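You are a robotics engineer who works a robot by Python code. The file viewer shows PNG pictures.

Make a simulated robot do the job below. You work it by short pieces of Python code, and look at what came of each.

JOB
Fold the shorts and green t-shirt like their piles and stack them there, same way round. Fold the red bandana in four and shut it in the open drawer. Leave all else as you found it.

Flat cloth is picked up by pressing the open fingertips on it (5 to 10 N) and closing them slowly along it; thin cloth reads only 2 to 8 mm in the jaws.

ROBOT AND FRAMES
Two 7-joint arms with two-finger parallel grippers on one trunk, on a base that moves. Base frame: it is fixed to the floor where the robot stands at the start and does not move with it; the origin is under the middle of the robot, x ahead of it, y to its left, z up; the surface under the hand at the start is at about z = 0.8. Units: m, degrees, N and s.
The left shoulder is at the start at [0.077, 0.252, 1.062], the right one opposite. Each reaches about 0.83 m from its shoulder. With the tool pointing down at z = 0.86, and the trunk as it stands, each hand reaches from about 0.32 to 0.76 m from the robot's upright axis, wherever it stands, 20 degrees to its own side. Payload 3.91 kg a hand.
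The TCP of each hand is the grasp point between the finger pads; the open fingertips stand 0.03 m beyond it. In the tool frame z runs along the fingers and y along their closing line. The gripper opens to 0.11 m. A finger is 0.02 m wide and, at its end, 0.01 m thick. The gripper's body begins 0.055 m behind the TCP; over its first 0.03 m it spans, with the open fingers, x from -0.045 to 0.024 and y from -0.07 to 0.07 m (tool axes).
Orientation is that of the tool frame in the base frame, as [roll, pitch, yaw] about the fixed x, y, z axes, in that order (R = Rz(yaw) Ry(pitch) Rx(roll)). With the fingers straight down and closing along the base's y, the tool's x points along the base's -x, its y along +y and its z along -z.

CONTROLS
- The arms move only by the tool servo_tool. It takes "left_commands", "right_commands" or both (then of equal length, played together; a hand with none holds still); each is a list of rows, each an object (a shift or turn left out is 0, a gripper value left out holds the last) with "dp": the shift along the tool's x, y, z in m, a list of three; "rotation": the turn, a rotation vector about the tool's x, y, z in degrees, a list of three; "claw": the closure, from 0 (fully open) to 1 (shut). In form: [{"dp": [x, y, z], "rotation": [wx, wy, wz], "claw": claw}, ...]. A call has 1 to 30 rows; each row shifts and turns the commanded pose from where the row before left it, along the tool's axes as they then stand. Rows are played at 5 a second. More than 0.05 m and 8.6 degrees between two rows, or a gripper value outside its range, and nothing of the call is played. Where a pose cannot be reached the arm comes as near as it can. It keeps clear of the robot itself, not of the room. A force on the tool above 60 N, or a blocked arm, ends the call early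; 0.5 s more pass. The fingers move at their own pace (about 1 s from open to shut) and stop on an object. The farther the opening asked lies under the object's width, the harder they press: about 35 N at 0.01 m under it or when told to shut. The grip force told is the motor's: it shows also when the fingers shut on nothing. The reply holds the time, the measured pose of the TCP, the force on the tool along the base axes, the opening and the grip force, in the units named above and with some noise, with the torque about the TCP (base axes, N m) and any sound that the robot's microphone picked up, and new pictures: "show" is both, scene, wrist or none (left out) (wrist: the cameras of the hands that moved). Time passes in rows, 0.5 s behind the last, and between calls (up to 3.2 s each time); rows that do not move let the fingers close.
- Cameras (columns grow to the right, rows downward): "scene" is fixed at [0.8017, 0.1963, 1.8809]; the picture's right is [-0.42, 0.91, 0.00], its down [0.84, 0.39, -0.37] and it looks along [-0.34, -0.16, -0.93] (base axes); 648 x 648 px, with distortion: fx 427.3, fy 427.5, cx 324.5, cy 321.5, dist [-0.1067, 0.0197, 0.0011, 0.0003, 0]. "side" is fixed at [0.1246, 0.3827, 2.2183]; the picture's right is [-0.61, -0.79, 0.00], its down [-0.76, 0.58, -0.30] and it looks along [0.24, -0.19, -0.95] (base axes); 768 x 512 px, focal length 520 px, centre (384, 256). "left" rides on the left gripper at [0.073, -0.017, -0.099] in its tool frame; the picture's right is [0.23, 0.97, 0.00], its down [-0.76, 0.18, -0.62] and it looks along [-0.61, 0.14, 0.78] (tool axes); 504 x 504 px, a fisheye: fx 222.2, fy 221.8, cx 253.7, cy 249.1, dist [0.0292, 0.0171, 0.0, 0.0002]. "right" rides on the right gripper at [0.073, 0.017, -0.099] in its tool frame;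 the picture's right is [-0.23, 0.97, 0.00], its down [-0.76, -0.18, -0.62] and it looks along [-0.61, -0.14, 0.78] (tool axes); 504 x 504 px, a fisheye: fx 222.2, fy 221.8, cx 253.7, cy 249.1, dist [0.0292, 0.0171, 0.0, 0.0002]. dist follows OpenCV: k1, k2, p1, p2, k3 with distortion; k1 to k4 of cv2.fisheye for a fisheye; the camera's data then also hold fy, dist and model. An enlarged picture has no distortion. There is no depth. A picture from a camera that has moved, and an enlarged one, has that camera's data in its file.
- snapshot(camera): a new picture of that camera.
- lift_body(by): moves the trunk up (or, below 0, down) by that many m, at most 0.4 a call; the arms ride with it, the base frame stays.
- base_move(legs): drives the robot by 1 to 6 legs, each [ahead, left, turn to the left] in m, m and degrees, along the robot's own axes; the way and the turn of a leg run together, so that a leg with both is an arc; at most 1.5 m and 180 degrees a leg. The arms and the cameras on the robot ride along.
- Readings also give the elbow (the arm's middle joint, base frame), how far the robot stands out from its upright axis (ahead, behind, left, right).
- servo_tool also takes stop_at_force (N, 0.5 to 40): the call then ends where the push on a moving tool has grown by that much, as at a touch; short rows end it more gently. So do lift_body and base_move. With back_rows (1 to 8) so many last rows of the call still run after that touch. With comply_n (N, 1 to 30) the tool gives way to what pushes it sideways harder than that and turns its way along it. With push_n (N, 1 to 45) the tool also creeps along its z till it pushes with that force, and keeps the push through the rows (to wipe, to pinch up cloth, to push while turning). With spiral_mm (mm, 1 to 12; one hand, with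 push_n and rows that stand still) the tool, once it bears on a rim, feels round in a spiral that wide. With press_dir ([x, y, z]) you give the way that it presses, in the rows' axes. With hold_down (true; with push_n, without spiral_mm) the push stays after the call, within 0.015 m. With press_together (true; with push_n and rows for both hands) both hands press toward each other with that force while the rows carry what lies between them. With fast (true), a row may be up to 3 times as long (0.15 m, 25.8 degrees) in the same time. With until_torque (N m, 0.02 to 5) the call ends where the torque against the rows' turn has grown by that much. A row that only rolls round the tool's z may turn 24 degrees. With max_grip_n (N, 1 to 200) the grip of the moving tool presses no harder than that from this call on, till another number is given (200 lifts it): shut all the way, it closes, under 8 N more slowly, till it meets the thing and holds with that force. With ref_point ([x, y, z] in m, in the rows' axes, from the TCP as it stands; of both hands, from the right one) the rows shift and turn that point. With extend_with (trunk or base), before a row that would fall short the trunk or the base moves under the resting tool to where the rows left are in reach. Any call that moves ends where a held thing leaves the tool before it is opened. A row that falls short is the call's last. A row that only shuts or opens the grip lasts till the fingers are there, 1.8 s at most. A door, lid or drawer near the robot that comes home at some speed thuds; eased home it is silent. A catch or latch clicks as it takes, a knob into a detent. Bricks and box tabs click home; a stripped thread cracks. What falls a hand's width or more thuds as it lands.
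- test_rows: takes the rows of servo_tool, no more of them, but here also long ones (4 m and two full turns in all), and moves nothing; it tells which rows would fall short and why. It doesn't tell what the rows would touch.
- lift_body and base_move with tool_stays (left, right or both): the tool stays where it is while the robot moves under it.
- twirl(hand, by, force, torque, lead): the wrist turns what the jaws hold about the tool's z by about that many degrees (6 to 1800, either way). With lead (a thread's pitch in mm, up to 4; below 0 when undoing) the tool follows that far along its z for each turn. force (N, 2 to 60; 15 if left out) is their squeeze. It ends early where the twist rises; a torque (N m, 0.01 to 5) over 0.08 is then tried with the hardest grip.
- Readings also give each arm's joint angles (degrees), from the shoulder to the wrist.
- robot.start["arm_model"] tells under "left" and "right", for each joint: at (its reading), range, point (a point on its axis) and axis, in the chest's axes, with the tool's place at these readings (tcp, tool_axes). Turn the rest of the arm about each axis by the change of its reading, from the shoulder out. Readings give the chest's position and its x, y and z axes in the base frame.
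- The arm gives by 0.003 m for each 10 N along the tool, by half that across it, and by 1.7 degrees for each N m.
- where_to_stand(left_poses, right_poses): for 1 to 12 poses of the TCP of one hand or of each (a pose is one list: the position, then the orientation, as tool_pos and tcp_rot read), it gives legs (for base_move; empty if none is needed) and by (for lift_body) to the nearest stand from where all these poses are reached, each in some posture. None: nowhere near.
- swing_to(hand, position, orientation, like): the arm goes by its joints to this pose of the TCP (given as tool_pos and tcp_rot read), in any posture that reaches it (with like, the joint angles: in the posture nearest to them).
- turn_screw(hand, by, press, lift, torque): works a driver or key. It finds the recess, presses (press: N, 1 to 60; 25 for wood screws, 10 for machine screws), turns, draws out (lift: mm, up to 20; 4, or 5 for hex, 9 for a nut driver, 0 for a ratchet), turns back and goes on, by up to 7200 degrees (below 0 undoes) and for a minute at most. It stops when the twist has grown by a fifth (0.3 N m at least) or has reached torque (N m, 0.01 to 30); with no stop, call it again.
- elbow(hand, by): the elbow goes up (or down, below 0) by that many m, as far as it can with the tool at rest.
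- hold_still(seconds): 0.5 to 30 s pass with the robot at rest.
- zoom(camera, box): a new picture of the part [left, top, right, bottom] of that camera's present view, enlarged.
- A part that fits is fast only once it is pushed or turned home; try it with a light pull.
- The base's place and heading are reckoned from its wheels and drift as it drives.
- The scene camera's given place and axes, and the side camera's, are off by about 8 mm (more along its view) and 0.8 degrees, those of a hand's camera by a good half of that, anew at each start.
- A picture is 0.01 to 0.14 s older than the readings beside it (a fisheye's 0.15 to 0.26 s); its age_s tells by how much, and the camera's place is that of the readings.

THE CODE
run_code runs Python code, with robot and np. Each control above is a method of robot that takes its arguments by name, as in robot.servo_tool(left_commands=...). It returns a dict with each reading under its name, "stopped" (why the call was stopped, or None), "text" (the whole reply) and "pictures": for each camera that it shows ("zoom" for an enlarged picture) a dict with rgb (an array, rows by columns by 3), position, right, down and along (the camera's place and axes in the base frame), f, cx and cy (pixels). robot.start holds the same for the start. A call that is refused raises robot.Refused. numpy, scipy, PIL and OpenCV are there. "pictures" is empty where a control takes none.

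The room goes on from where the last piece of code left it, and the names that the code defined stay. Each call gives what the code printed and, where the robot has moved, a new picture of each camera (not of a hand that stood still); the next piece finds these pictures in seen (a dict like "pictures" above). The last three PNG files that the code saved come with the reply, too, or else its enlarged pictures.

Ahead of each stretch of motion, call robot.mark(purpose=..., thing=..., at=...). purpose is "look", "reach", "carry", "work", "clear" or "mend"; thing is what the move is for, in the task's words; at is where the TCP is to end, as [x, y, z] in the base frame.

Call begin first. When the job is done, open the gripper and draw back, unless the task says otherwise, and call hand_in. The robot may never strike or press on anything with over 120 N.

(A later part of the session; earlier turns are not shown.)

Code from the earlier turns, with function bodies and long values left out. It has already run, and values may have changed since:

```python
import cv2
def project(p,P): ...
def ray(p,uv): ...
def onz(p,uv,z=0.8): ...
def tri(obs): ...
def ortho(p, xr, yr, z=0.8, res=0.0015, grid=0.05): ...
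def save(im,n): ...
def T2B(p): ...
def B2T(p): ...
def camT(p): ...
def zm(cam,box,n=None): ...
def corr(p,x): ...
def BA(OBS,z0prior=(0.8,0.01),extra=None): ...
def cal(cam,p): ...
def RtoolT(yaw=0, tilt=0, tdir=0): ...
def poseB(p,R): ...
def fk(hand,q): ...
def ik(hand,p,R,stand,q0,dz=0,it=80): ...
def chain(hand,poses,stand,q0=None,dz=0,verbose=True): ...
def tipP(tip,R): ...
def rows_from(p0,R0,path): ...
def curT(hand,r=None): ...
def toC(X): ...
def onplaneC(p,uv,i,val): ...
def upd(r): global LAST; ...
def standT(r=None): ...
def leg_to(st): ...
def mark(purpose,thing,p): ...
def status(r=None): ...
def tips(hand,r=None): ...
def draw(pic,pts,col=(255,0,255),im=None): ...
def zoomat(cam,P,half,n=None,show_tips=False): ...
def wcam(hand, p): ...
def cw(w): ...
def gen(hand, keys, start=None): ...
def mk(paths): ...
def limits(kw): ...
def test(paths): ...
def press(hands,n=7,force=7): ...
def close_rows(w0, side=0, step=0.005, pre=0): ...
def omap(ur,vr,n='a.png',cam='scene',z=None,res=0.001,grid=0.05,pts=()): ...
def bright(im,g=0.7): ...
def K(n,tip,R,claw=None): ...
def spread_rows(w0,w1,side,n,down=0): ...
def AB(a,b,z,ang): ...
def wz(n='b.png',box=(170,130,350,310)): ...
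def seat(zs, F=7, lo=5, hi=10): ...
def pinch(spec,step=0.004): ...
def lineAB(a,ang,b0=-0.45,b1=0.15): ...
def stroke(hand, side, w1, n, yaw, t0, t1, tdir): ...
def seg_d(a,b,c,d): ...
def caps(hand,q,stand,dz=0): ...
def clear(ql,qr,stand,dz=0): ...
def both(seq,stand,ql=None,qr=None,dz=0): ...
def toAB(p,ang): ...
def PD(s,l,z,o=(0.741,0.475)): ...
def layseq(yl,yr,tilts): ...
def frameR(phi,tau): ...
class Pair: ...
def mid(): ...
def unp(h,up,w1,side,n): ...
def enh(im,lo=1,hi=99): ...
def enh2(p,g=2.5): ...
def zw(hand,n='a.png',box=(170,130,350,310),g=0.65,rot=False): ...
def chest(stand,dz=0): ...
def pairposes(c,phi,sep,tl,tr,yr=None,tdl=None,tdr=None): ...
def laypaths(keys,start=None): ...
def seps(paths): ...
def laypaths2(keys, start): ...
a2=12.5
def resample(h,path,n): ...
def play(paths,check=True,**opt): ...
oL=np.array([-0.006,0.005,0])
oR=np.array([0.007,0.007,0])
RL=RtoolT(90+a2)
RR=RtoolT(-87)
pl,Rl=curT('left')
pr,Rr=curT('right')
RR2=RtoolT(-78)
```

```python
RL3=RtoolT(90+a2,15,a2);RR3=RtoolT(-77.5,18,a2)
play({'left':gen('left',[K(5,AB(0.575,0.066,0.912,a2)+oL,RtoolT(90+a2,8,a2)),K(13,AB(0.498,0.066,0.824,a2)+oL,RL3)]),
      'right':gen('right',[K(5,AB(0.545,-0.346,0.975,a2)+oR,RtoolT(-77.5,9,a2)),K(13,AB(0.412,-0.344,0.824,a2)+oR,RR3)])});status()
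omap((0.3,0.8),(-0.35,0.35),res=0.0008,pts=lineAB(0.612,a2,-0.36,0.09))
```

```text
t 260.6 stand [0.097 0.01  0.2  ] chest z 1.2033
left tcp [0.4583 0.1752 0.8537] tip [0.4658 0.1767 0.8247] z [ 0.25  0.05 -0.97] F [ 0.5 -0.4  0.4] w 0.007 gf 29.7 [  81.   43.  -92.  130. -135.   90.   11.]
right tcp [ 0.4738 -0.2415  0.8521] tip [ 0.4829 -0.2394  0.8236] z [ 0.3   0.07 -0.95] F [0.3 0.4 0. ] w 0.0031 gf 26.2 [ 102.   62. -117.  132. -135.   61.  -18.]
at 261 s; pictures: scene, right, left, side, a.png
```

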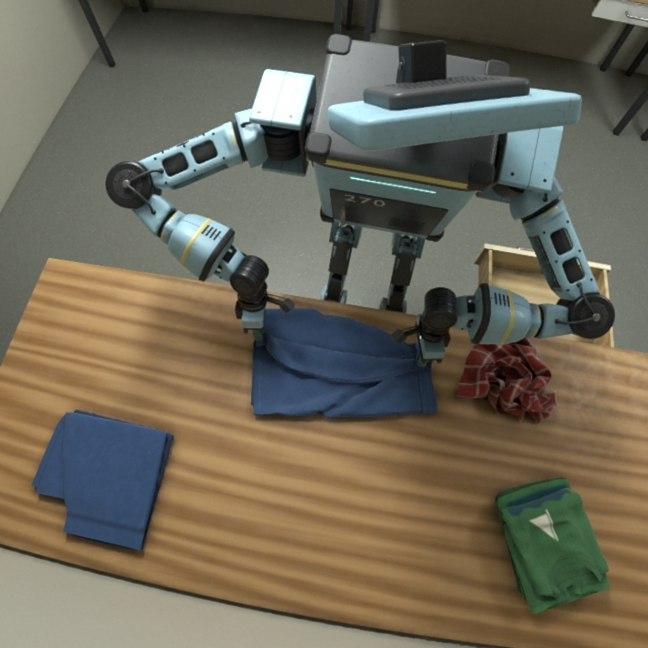

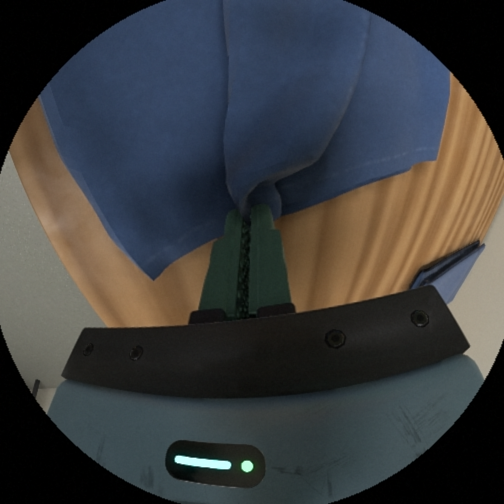

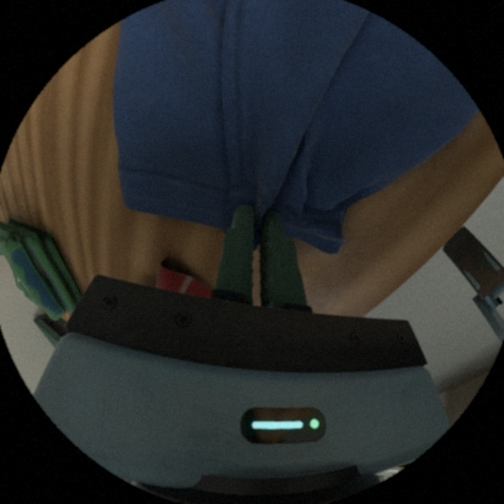

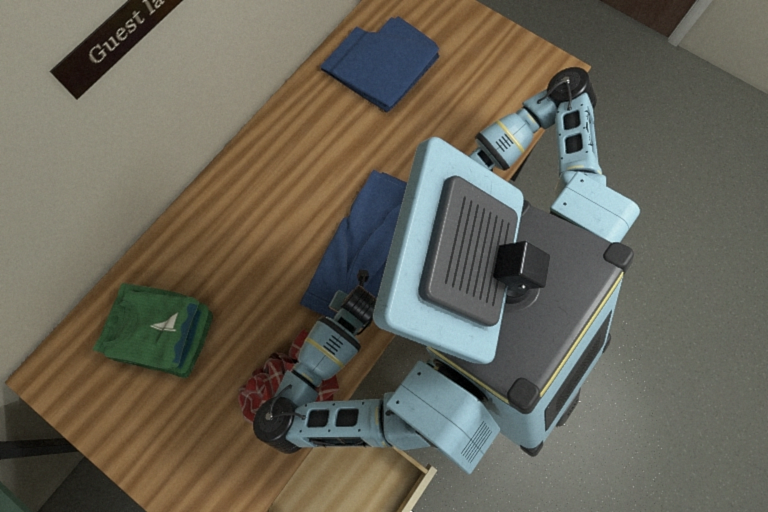

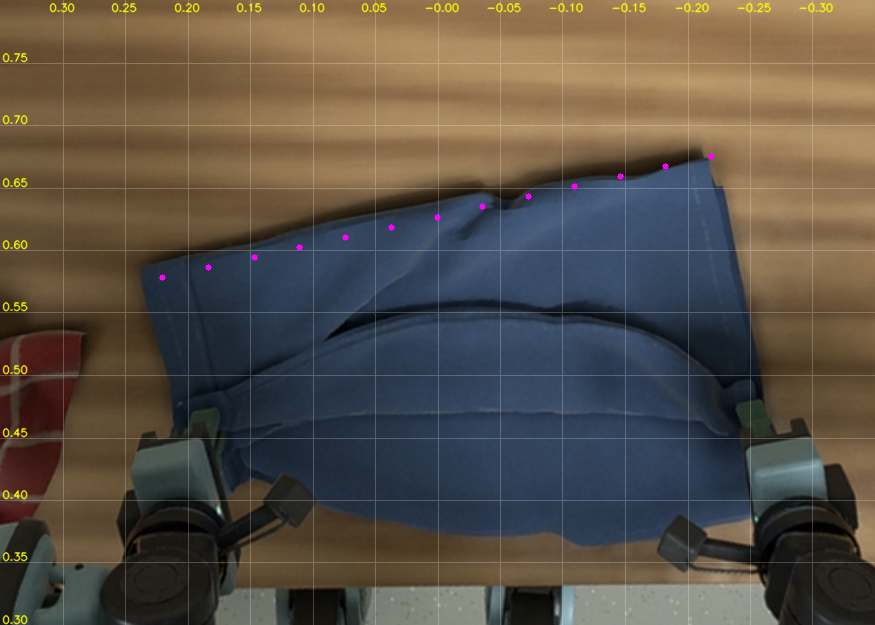

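```python
mark('clear','shorts, side corners',(0.40,0.16,0.87))
def RLt(t): return RtoolT(90+a2,t,a2)
def RRt(t): return RtoolT(-77.5,t,a2)
pL=gen('left',[K(2,AB(0.495,0.066,0.821,a2)+oL,RLt(11)),K(5,AB(0.495,0.066,0.819,a2)+oL,RLt(2),cw(0.05)),K(12,AB(0.422,0.066,0.8165,a2)+oL,RLt(-10),cw(0.04)),K(15,AB(0.425,0.06,0.86,a2)+oL,RLt(-10))])
pR=gen('right',[K(2,AB(0.400,-0.344,0.820,a2)+oR,RRt(13)),K(5,AB(0.400,-0.344,0.815,a2)+oR,RRt(2),cw(0.05)),K(12,AB(0.322,-0.342,0.813,a2)+oR,RRt(-10),cw(0.04)),K(15,AB(0.33,-0.335,0.86,a2)+oR,RRt(-10))])
play({'left':pL,'right':pR});status()
omap((0.3,0.8),(-0.35,0.35),res=0.0008,pts=lineAB(0.612,a2,-0.36,0.09))
```

```text
t 264.1 stand [0.097 0.01  0.2  ] chest z 1.205
left tcp [0.4009 0.1568 0.8899] tip [0.396  0.1558 0.8603] z [-0.16 -0.03 -0.99] F [0.1 0.1 0.5] w 0.0407 gf 0.1 [  82.   42.  -85.  129. -105.   91.    8.]
right tcp [ 0.4073 -0.248   0.8904] tip [ 0.4023 -0.2492  0.8608] z [-0.17 -0.04 -0.99] F [ 0.2  0.6 -0.6] w 0.0402 gf 0.1 [ 111.   59. -116.  132.  -99.   76.  -30.]
at 264 s; pictures: scene, right, left, side, a.png
```

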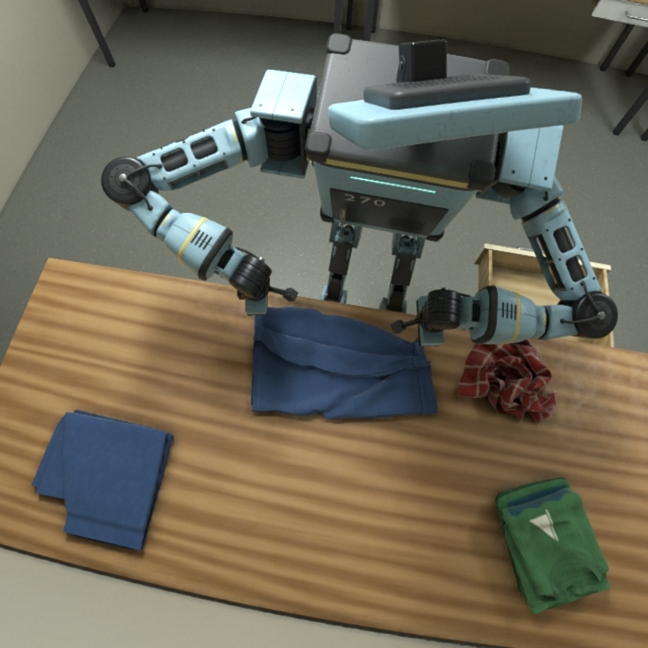

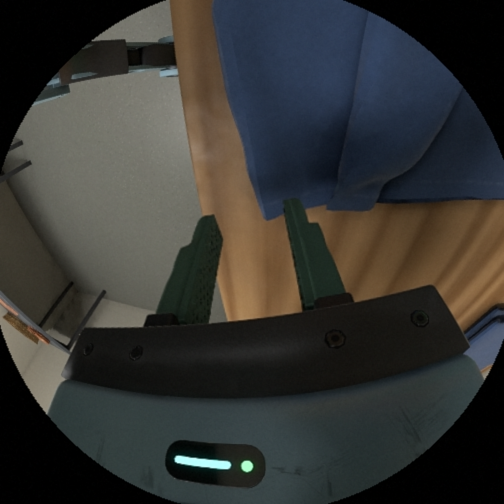

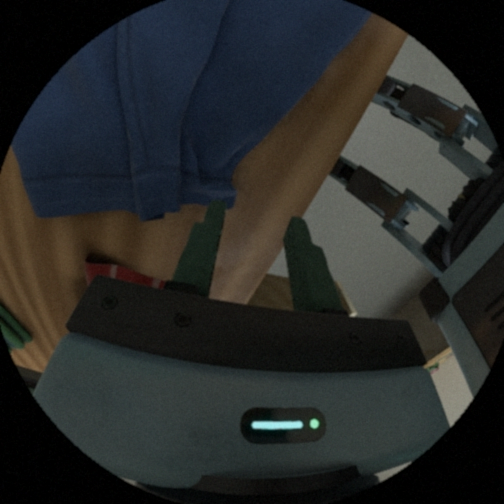

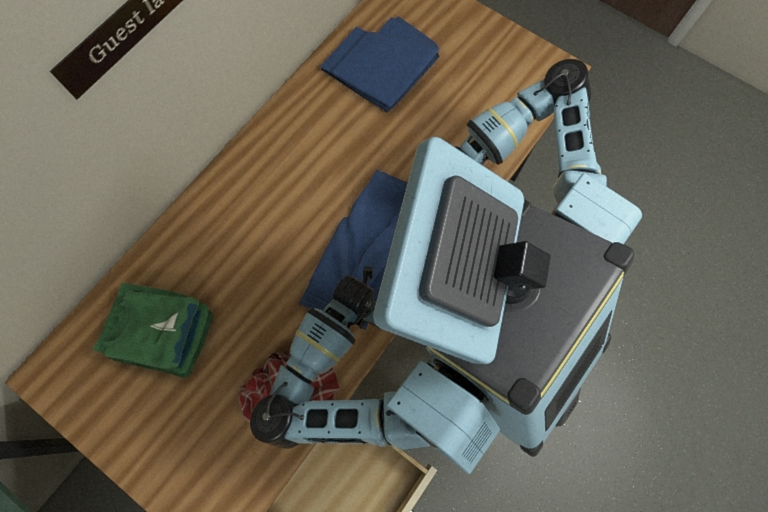

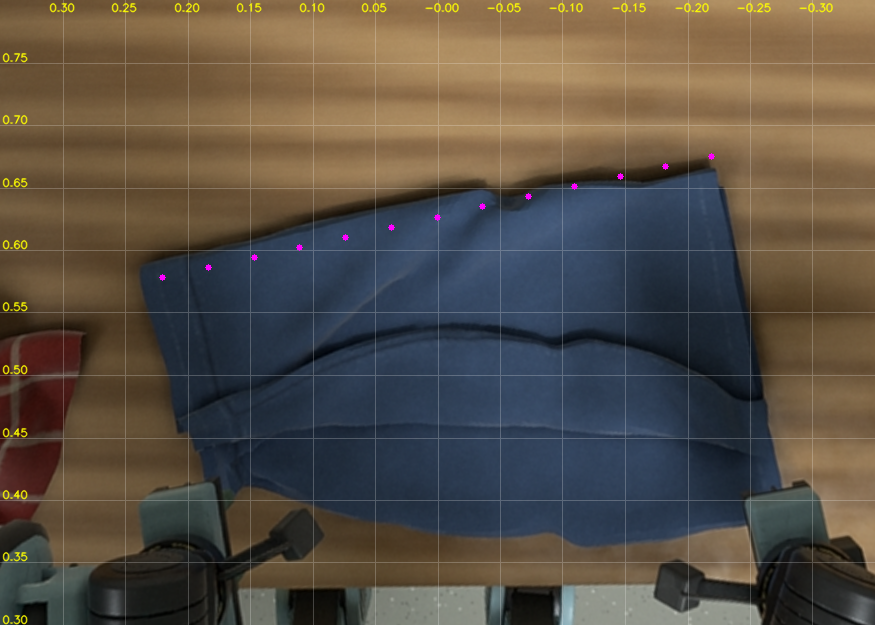

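```python
mark('mend','shorts, roll out the turned-back side edge',(0.48,0.09,0.836))
RL=RtoolT(96,3,186);RR=RtoolT(-84,3,186)
play({'left':gen('left',[K(7,np.array([0.525,0.09,0.855])+oL,RL,cw(0.013)),K(11,np.array([0.533,0.088,0.812])+oL,RL)]),
      'right':gen('right',[K(7,np.array([0.535,-0.165,0.855])+oR,RR,cw(0.013)),K(11,np.array([0.545,-0.16,0.812])+oR,RR)])})
seat({'left':0.805,'right':0.805},F=4.5,lo=2.5,hi=8)
play({'left':stroke('left',-1,0.11,10,96,3,1.0,186),'right':stroke('right',1,0.11,10,-84,3,1.0,186)});status()
omap((0.3,0.8),(-0.35,0.35),res=0.0008,pts=lineAB(0.612,a2,-0.36,0.09))
```

```text
F {'left': 3.0, 'right': 3.5}
t 269.7 stand [0.097 0.01  0.2  ] chest z 1.2041
left tcp [0.4795 0.0879 0.8348] tip [0.4791 0.088  0.8048] z [-0.01  0.   -1.  ] F [ 0.9 -0.5  1.9] w 0.11 gf 0.0 [  83.   26.  -90.  109. -116.   87.   -0.]
right tcp [ 0.5054 -0.1571  0.8357] tip [ 0.5051 -0.1572  0.8057] z [-0.01 -0.   -1.  ] F [2.1 0.6 3.6] w 0.1099 gf 0.1 [ 103.   39. -114.  112. -105.   67.  -19.]
at 270 s; pictures: scene, right, left, side, a.png
```

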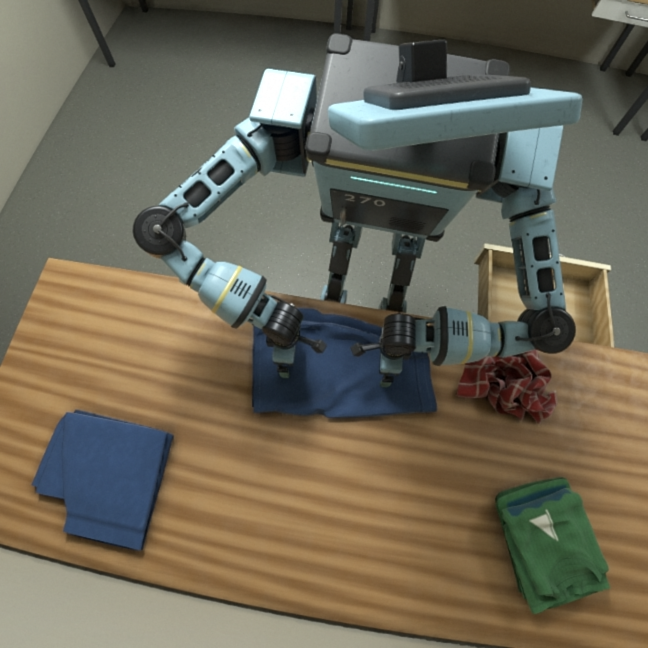

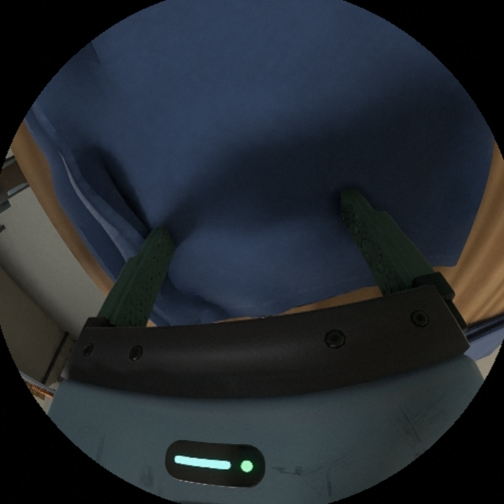

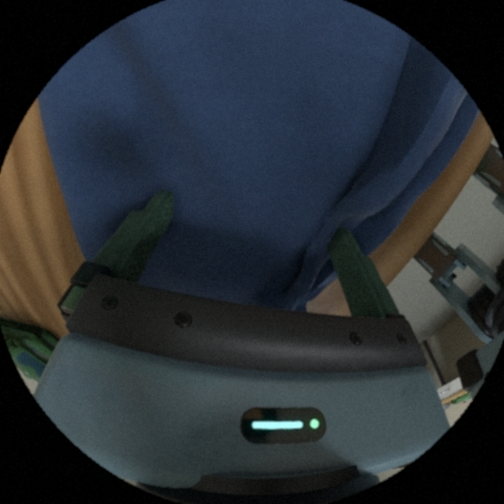

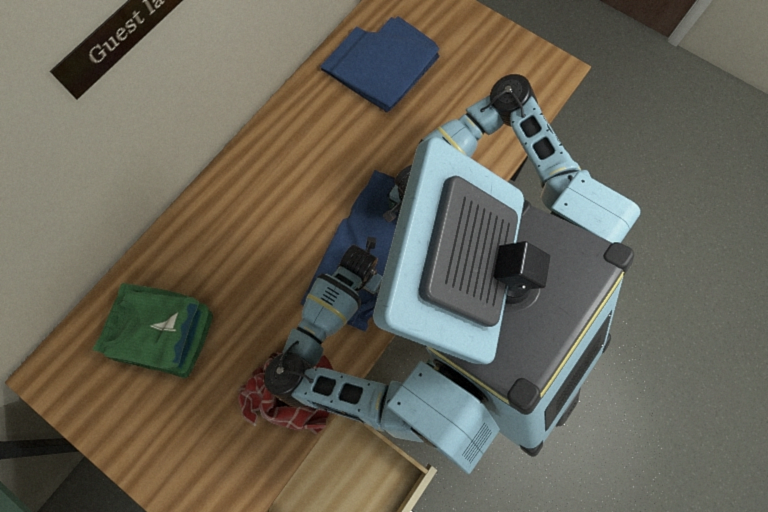

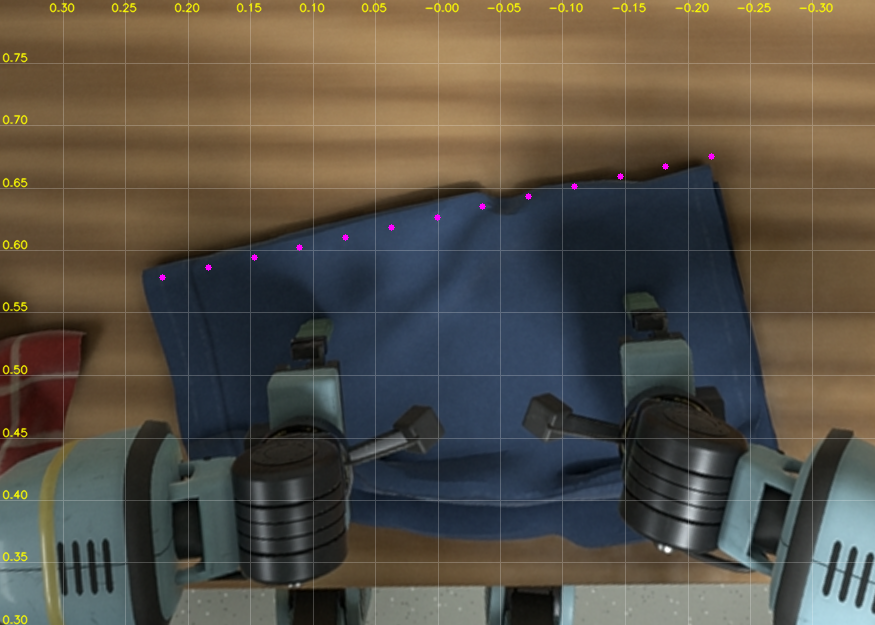

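```python
status()
p,im=omap((0.33,0.85),(-0.40,0.35),n='a.png')
wz('b.png',box=(90,60,430,400))
zoomat('side',(0.5,-0.02,0.81),0.3,'c.png')
```

```text
t 269.7 stand [0.097 0.01  0.2  ] chest z 1.2041
left tcp [0.4795 0.0879 0.8348] tip [0.4791 0.088  0.8048] z [-0.01  0.   -1.  ] F [ 0.9 -0.5  1.9] w 0.11 gf 0.0 [  83.   26.  -90.  109. -116.   87.   -0.]
right tcp [ 0.5054 -0.1571  0.8357] tip [ 0.5051 -0.1572  0.8057] z [-0.01 -0.   -1.  ] F [2.1 0.6 3.6] w 0.1099 gf 0.1 [ 103.   39. -114.  112. -105.   67.  -19.]
at 270 s; pictures: a.png, b.png, c.png
```

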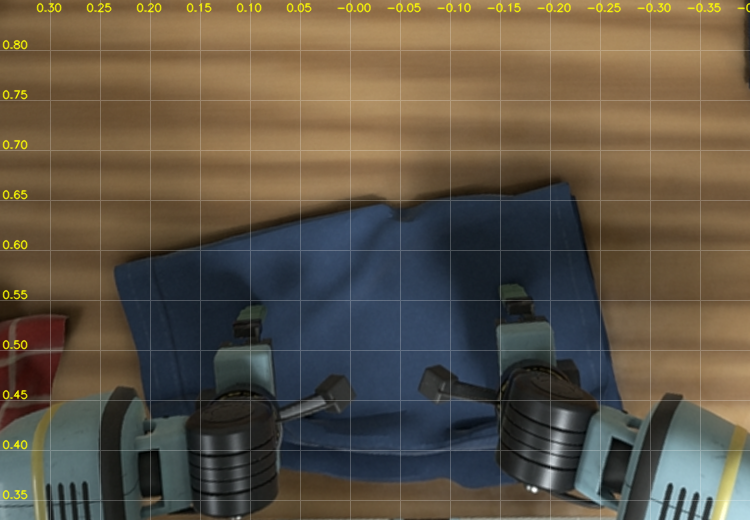

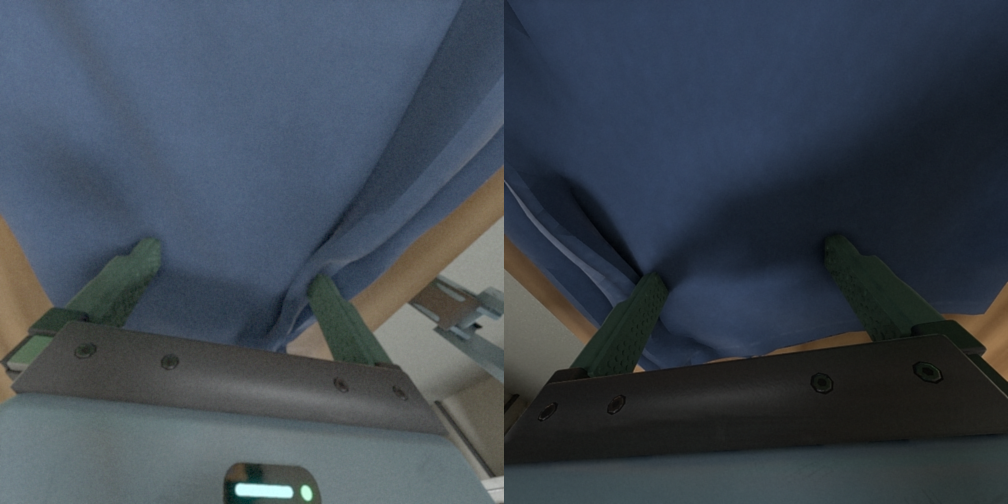

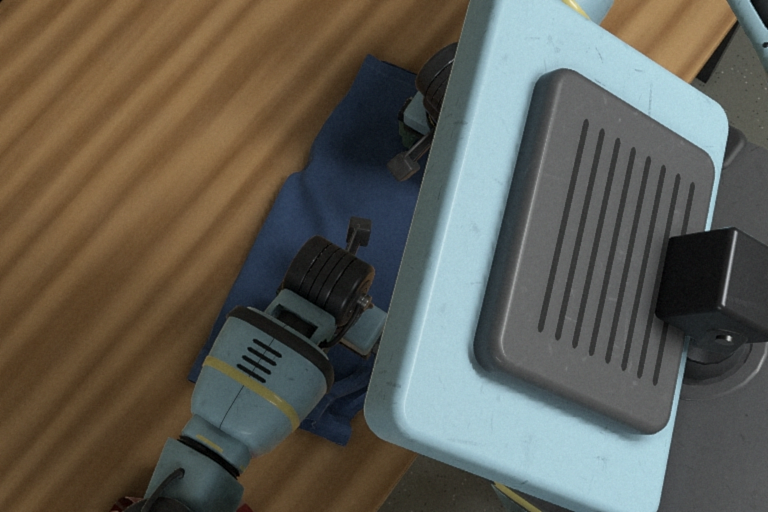

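```python
a=zm('left',(250,60,460,300));b=zm('right',(40,120,260,340));save(np.hstack([cv2.resize(bright(a['rgb'],0.65),(504,504)),cv2.resize(bright(b['rgb'],0.6),(504,504))]),'a.png')
p=zoomat('side',(0.42,0.15,0.81),0.09);save(bright(p['rgb'],0.6),'b.png')
p=zoomat('scene',(0.42,-0.04,0.81),0.13);save(bright(p['rgb'],0.6),'c.png')
```

```text
at 270 s; pictures: a.png, b.png, c.png
```

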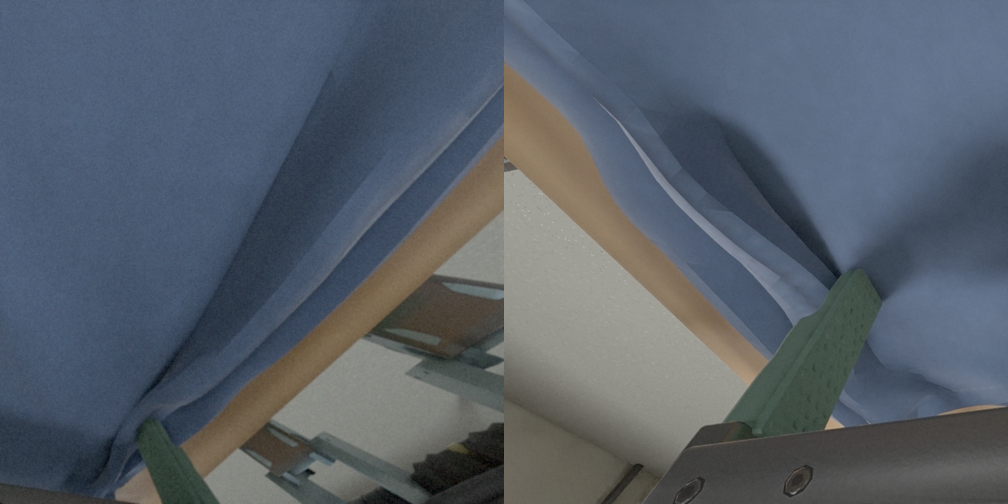

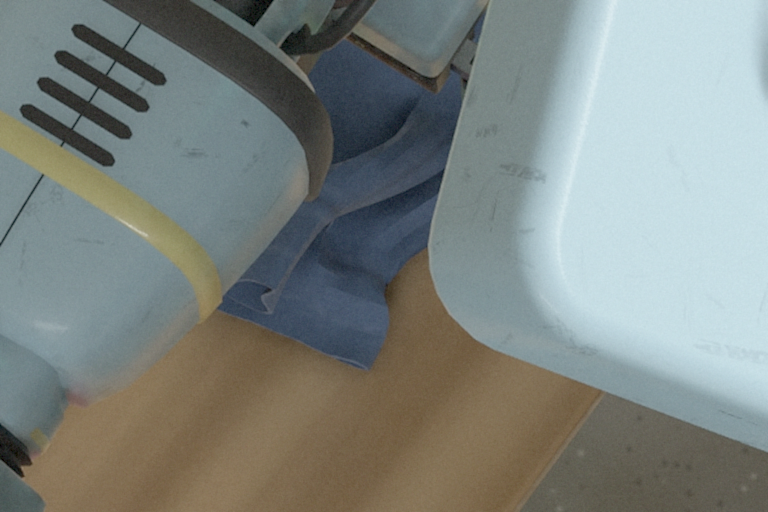

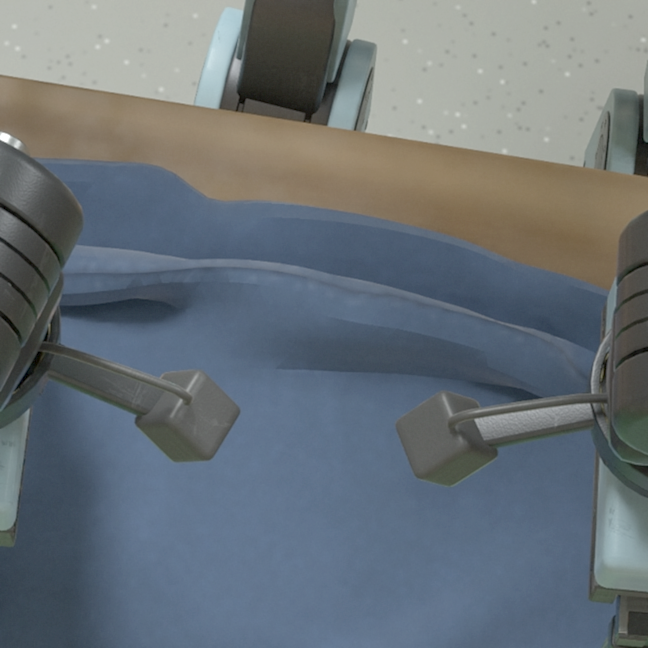

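```python
wl=wcam('left',zm('left',(150,40,480,370)));wr=wcam('right',zm('right',(20,60,350,390)))
a=ortho(wl,(0.33,0.58),(-0.1,0.25),0.808,0.0007,0.05);b=ortho(wr,(0.33,0.58),(-0.32,0.03),0.808,0.0007,0.05)
save(np.hstack([bright(a,0.65),bright(b,0.6)]),'a.png')
p,im=omap((0.33,0.58),(0.0,0.3),n=None,cam='side',z=0.81,res=0.0005);save(bright(im,0.6),'b.png')
```

```text
at 270 s; pictures: a.png, b.png
```

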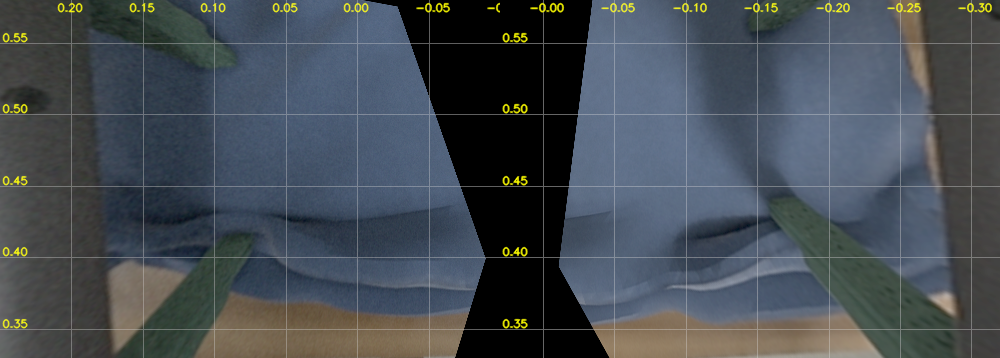

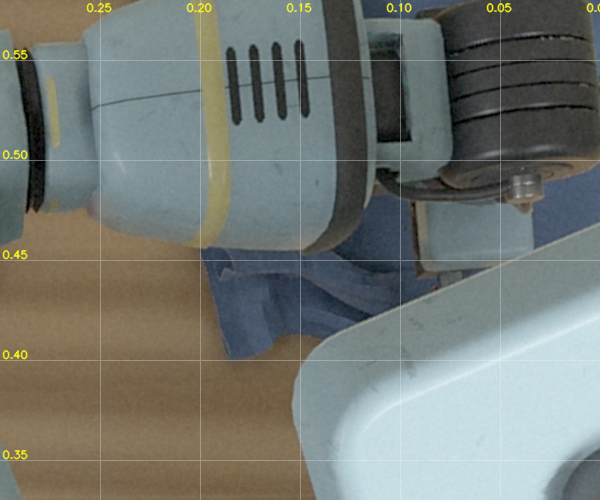

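```python
mark('work','shorts',(0.49,0.14,0.835))
tl=curT('left')[0]+0.03*curT('left')[1][:,2];tr=curT('right')[0]+0.03*curT('right')[1][:,2]
RL=RtoolT(98,3,188);RR=RtoolT(-84,3,186)
gl=np.array([0.481,0.145,0.811]);gr=np.array([0.478,-0.19,0.811])
pl=gen('left',[K(2,tl+[0,0.004,0.022],curT('left')[1],0.0),K(7,gl+[0,0,0.018],RL,cw(0.02)),K(9,gl,RL,cw(0.02))])
pr=gen('right',[K(2,tr+[0,-0.004,0.022],curT('right')[1],0.0),K(7,gr+[0,0,0.018],RR,cw(0.02)),K(9,gr,RR,cw(0.02))])
r=play({'left':pl,'right':pr});status()
wz('b.png')
```

```text
t 272.0 stand [0.097 0.01  0.2  ] chest z 1.2041
left tcp [0.4824 0.1454 0.8398] tip [0.4807 0.145  0.8098] z [-0.06 -0.01 -1.  ] F [-0.1 -0.7  0.9] w 0.0205 gf 0.0 [  83.   36.  -88.  113. -113.   86.   -5.]
right tcp [ 0.4771 -0.1909  0.8396] tip [ 0.4755 -0.1911  0.8096] z [-0.06 -0.01 -1.  ] F [ 0.3  0.2 -0.1] w 0.0203 gf 0.1 [ 104.   45. -114.  117. -105.   68.  -20.]
at 272 s; pictures: scene, right, left, side, b.png
```

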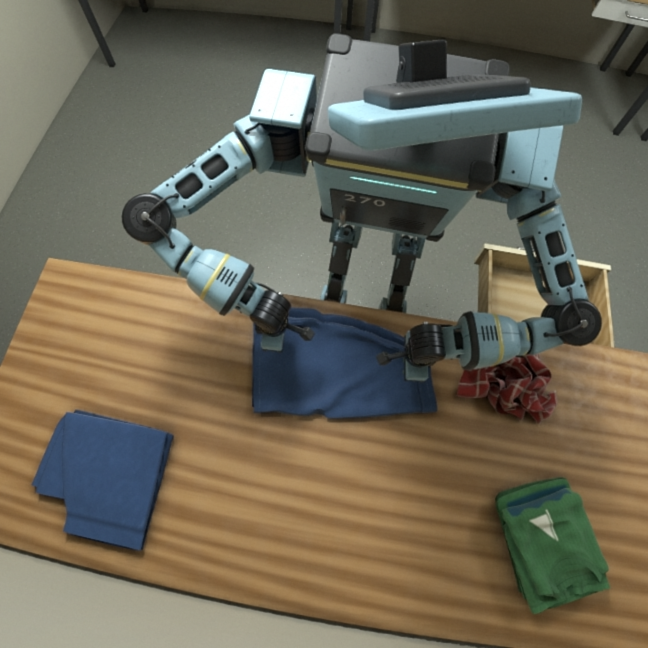

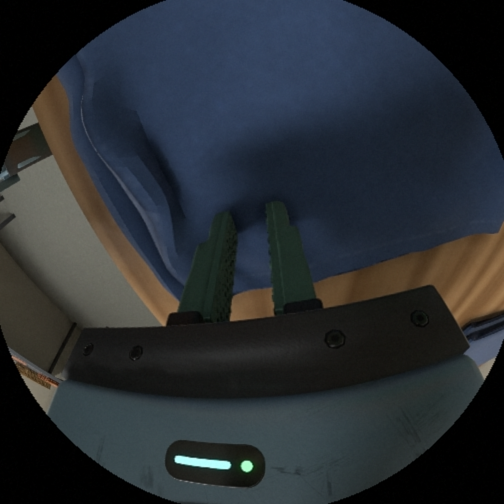

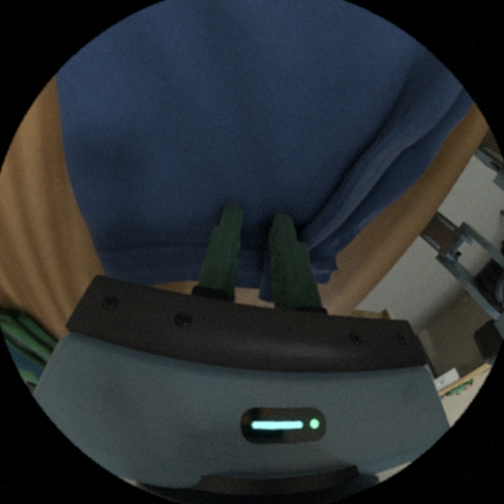

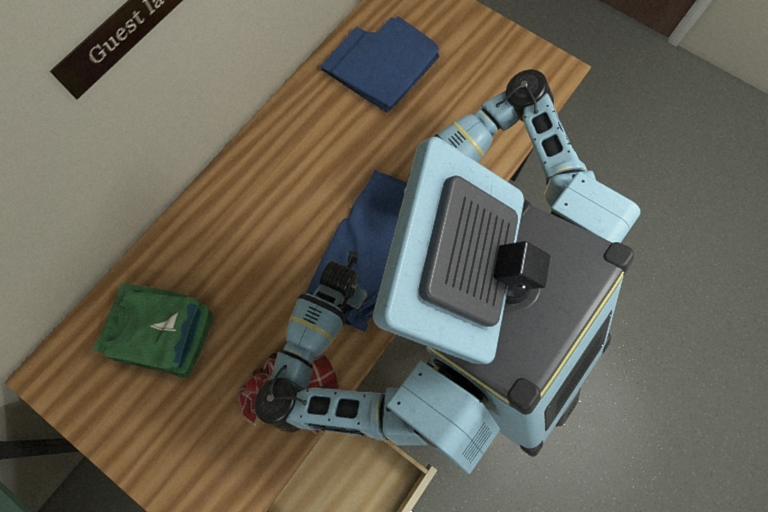

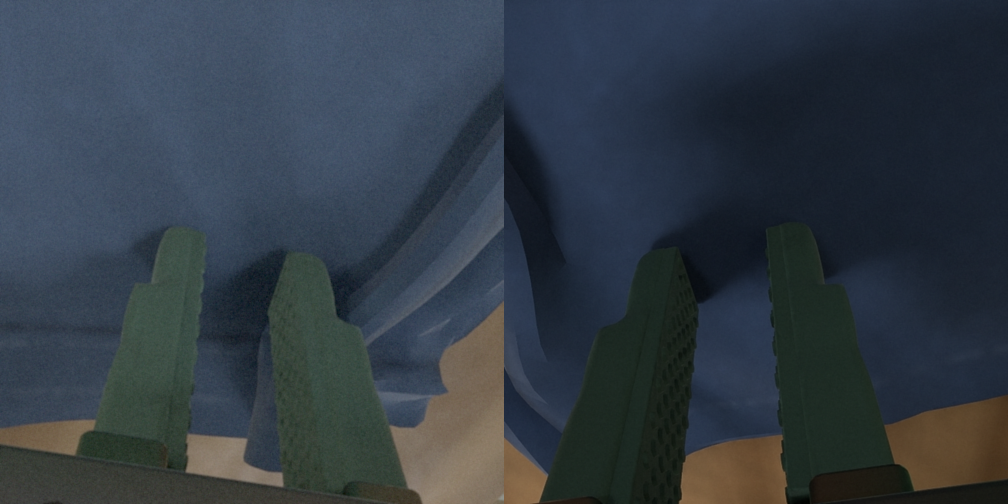

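```python
seat({'left':0.806,'right':0.8062},F=3.8,lo=2.8,hi=5.5)
pl=stroke('left',-1,0.11,11,98,3,0.7,188);pr=stroke('right',1,0.11,11,-84,3,0.7,186)
r=play({'left':pl,'right':pr});status()
wl=wcam('left',zm('left',(150,40,480,370)));wr=wcam('right',zm('right',(20,60,350,390)))
a=ortho(wl,(0.33,0.58),(-0.08,0.27),0.808,0.0007,0.05);b=ortho(wr,(0.33,0.58),(-0.34,0.01),0.808,0.0007,0.05)
save(np.hstack([bright(a,0.65),bright(b,0.6)]),'a.png')
```

```text
F {'left': 2.0, 'right': 3.1}
F {'left': 1.9, 'right': 3.1}
F {'left': 4.1, 'right': 5.1}
t 275.9 stand [0.097 0.01  0.2  ] chest z 1.2052
left tcp [0.4368 0.139  0.8345] tip [0.4364 0.1389 0.8045] z [-0.01 -0.   -1.  ] F [ 1.2 -0.   2.6] w 0.11 gf 0.1 [  80.   37.  -91.  122. -120.   87.    3.]
right tcp [ 0.433  -0.1958  0.8361] tip [ 0.4327 -0.1957  0.8061] z [-0.01  0.   -1.  ] F [1.9 0.5 2.7] w 0.11 gf 0.1 [ 102.   49. -117.  127. -114.   68.  -12.]
at 276 s; pictures: scene, right, left, side, a.png
```

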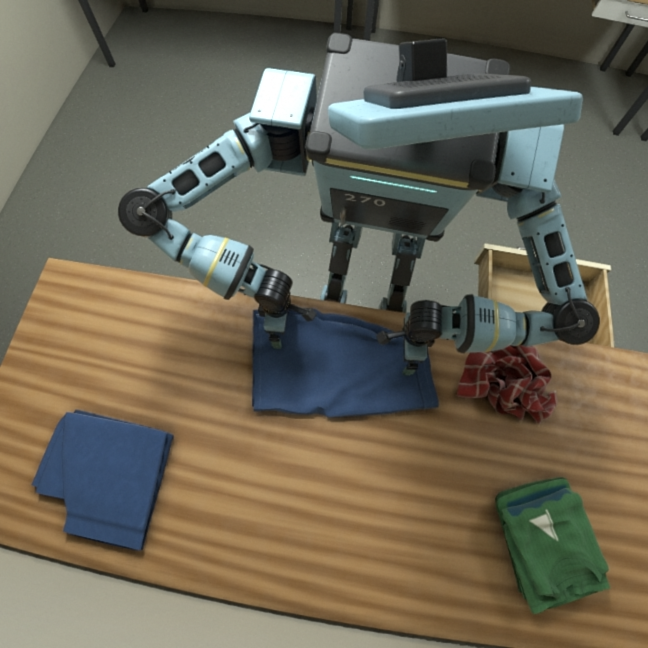

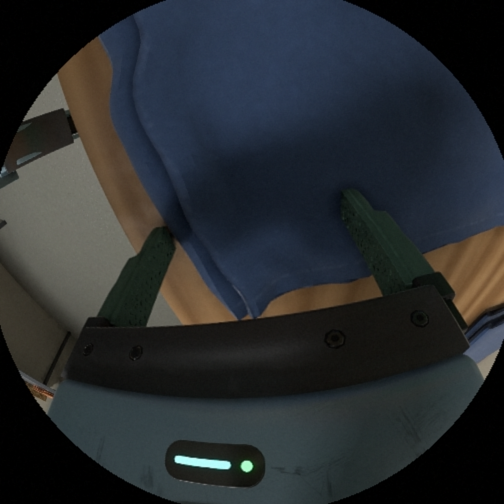

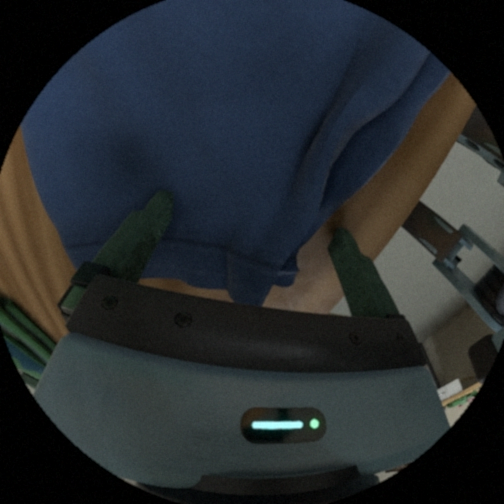

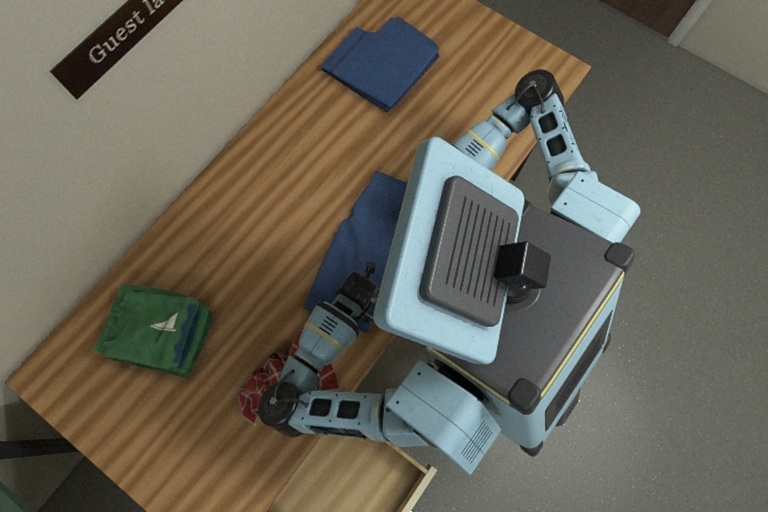

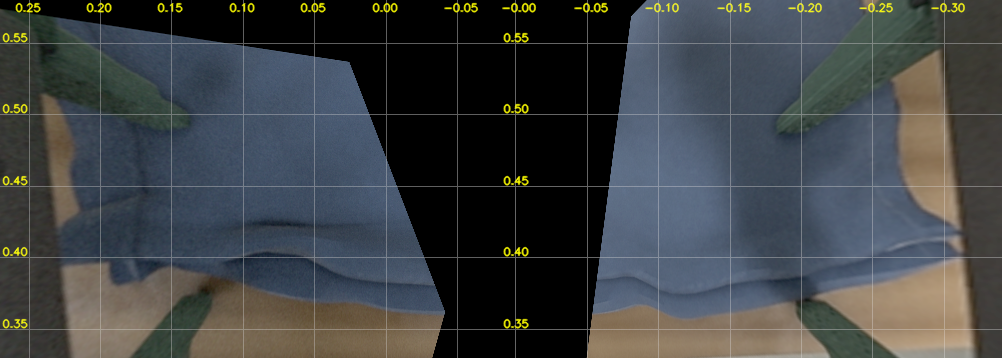

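```python
p=zoomat('side',(0.44,0.17,0.81),0.07);a=bright(p['rgb'],0.6)
b=bright(zm('left',(180,190,340,350))['rgb'],0.6)
save(np.hstack([a,cv2.resize(b,(512,512))]),'a.png')
p,im=omap((0.70,1.10),(-0.76,-0.33),n=None,z=0.828,res=0.0007);save(bright(im,0.7),'b.png')
p,im=omap((0.33,0.75),(-0.36,0.30),n=None,res=0.0008);save(bright(im,0.7),'c.png')
```

```text
at 276 s; pictures: a.png, b.png, c.png
```

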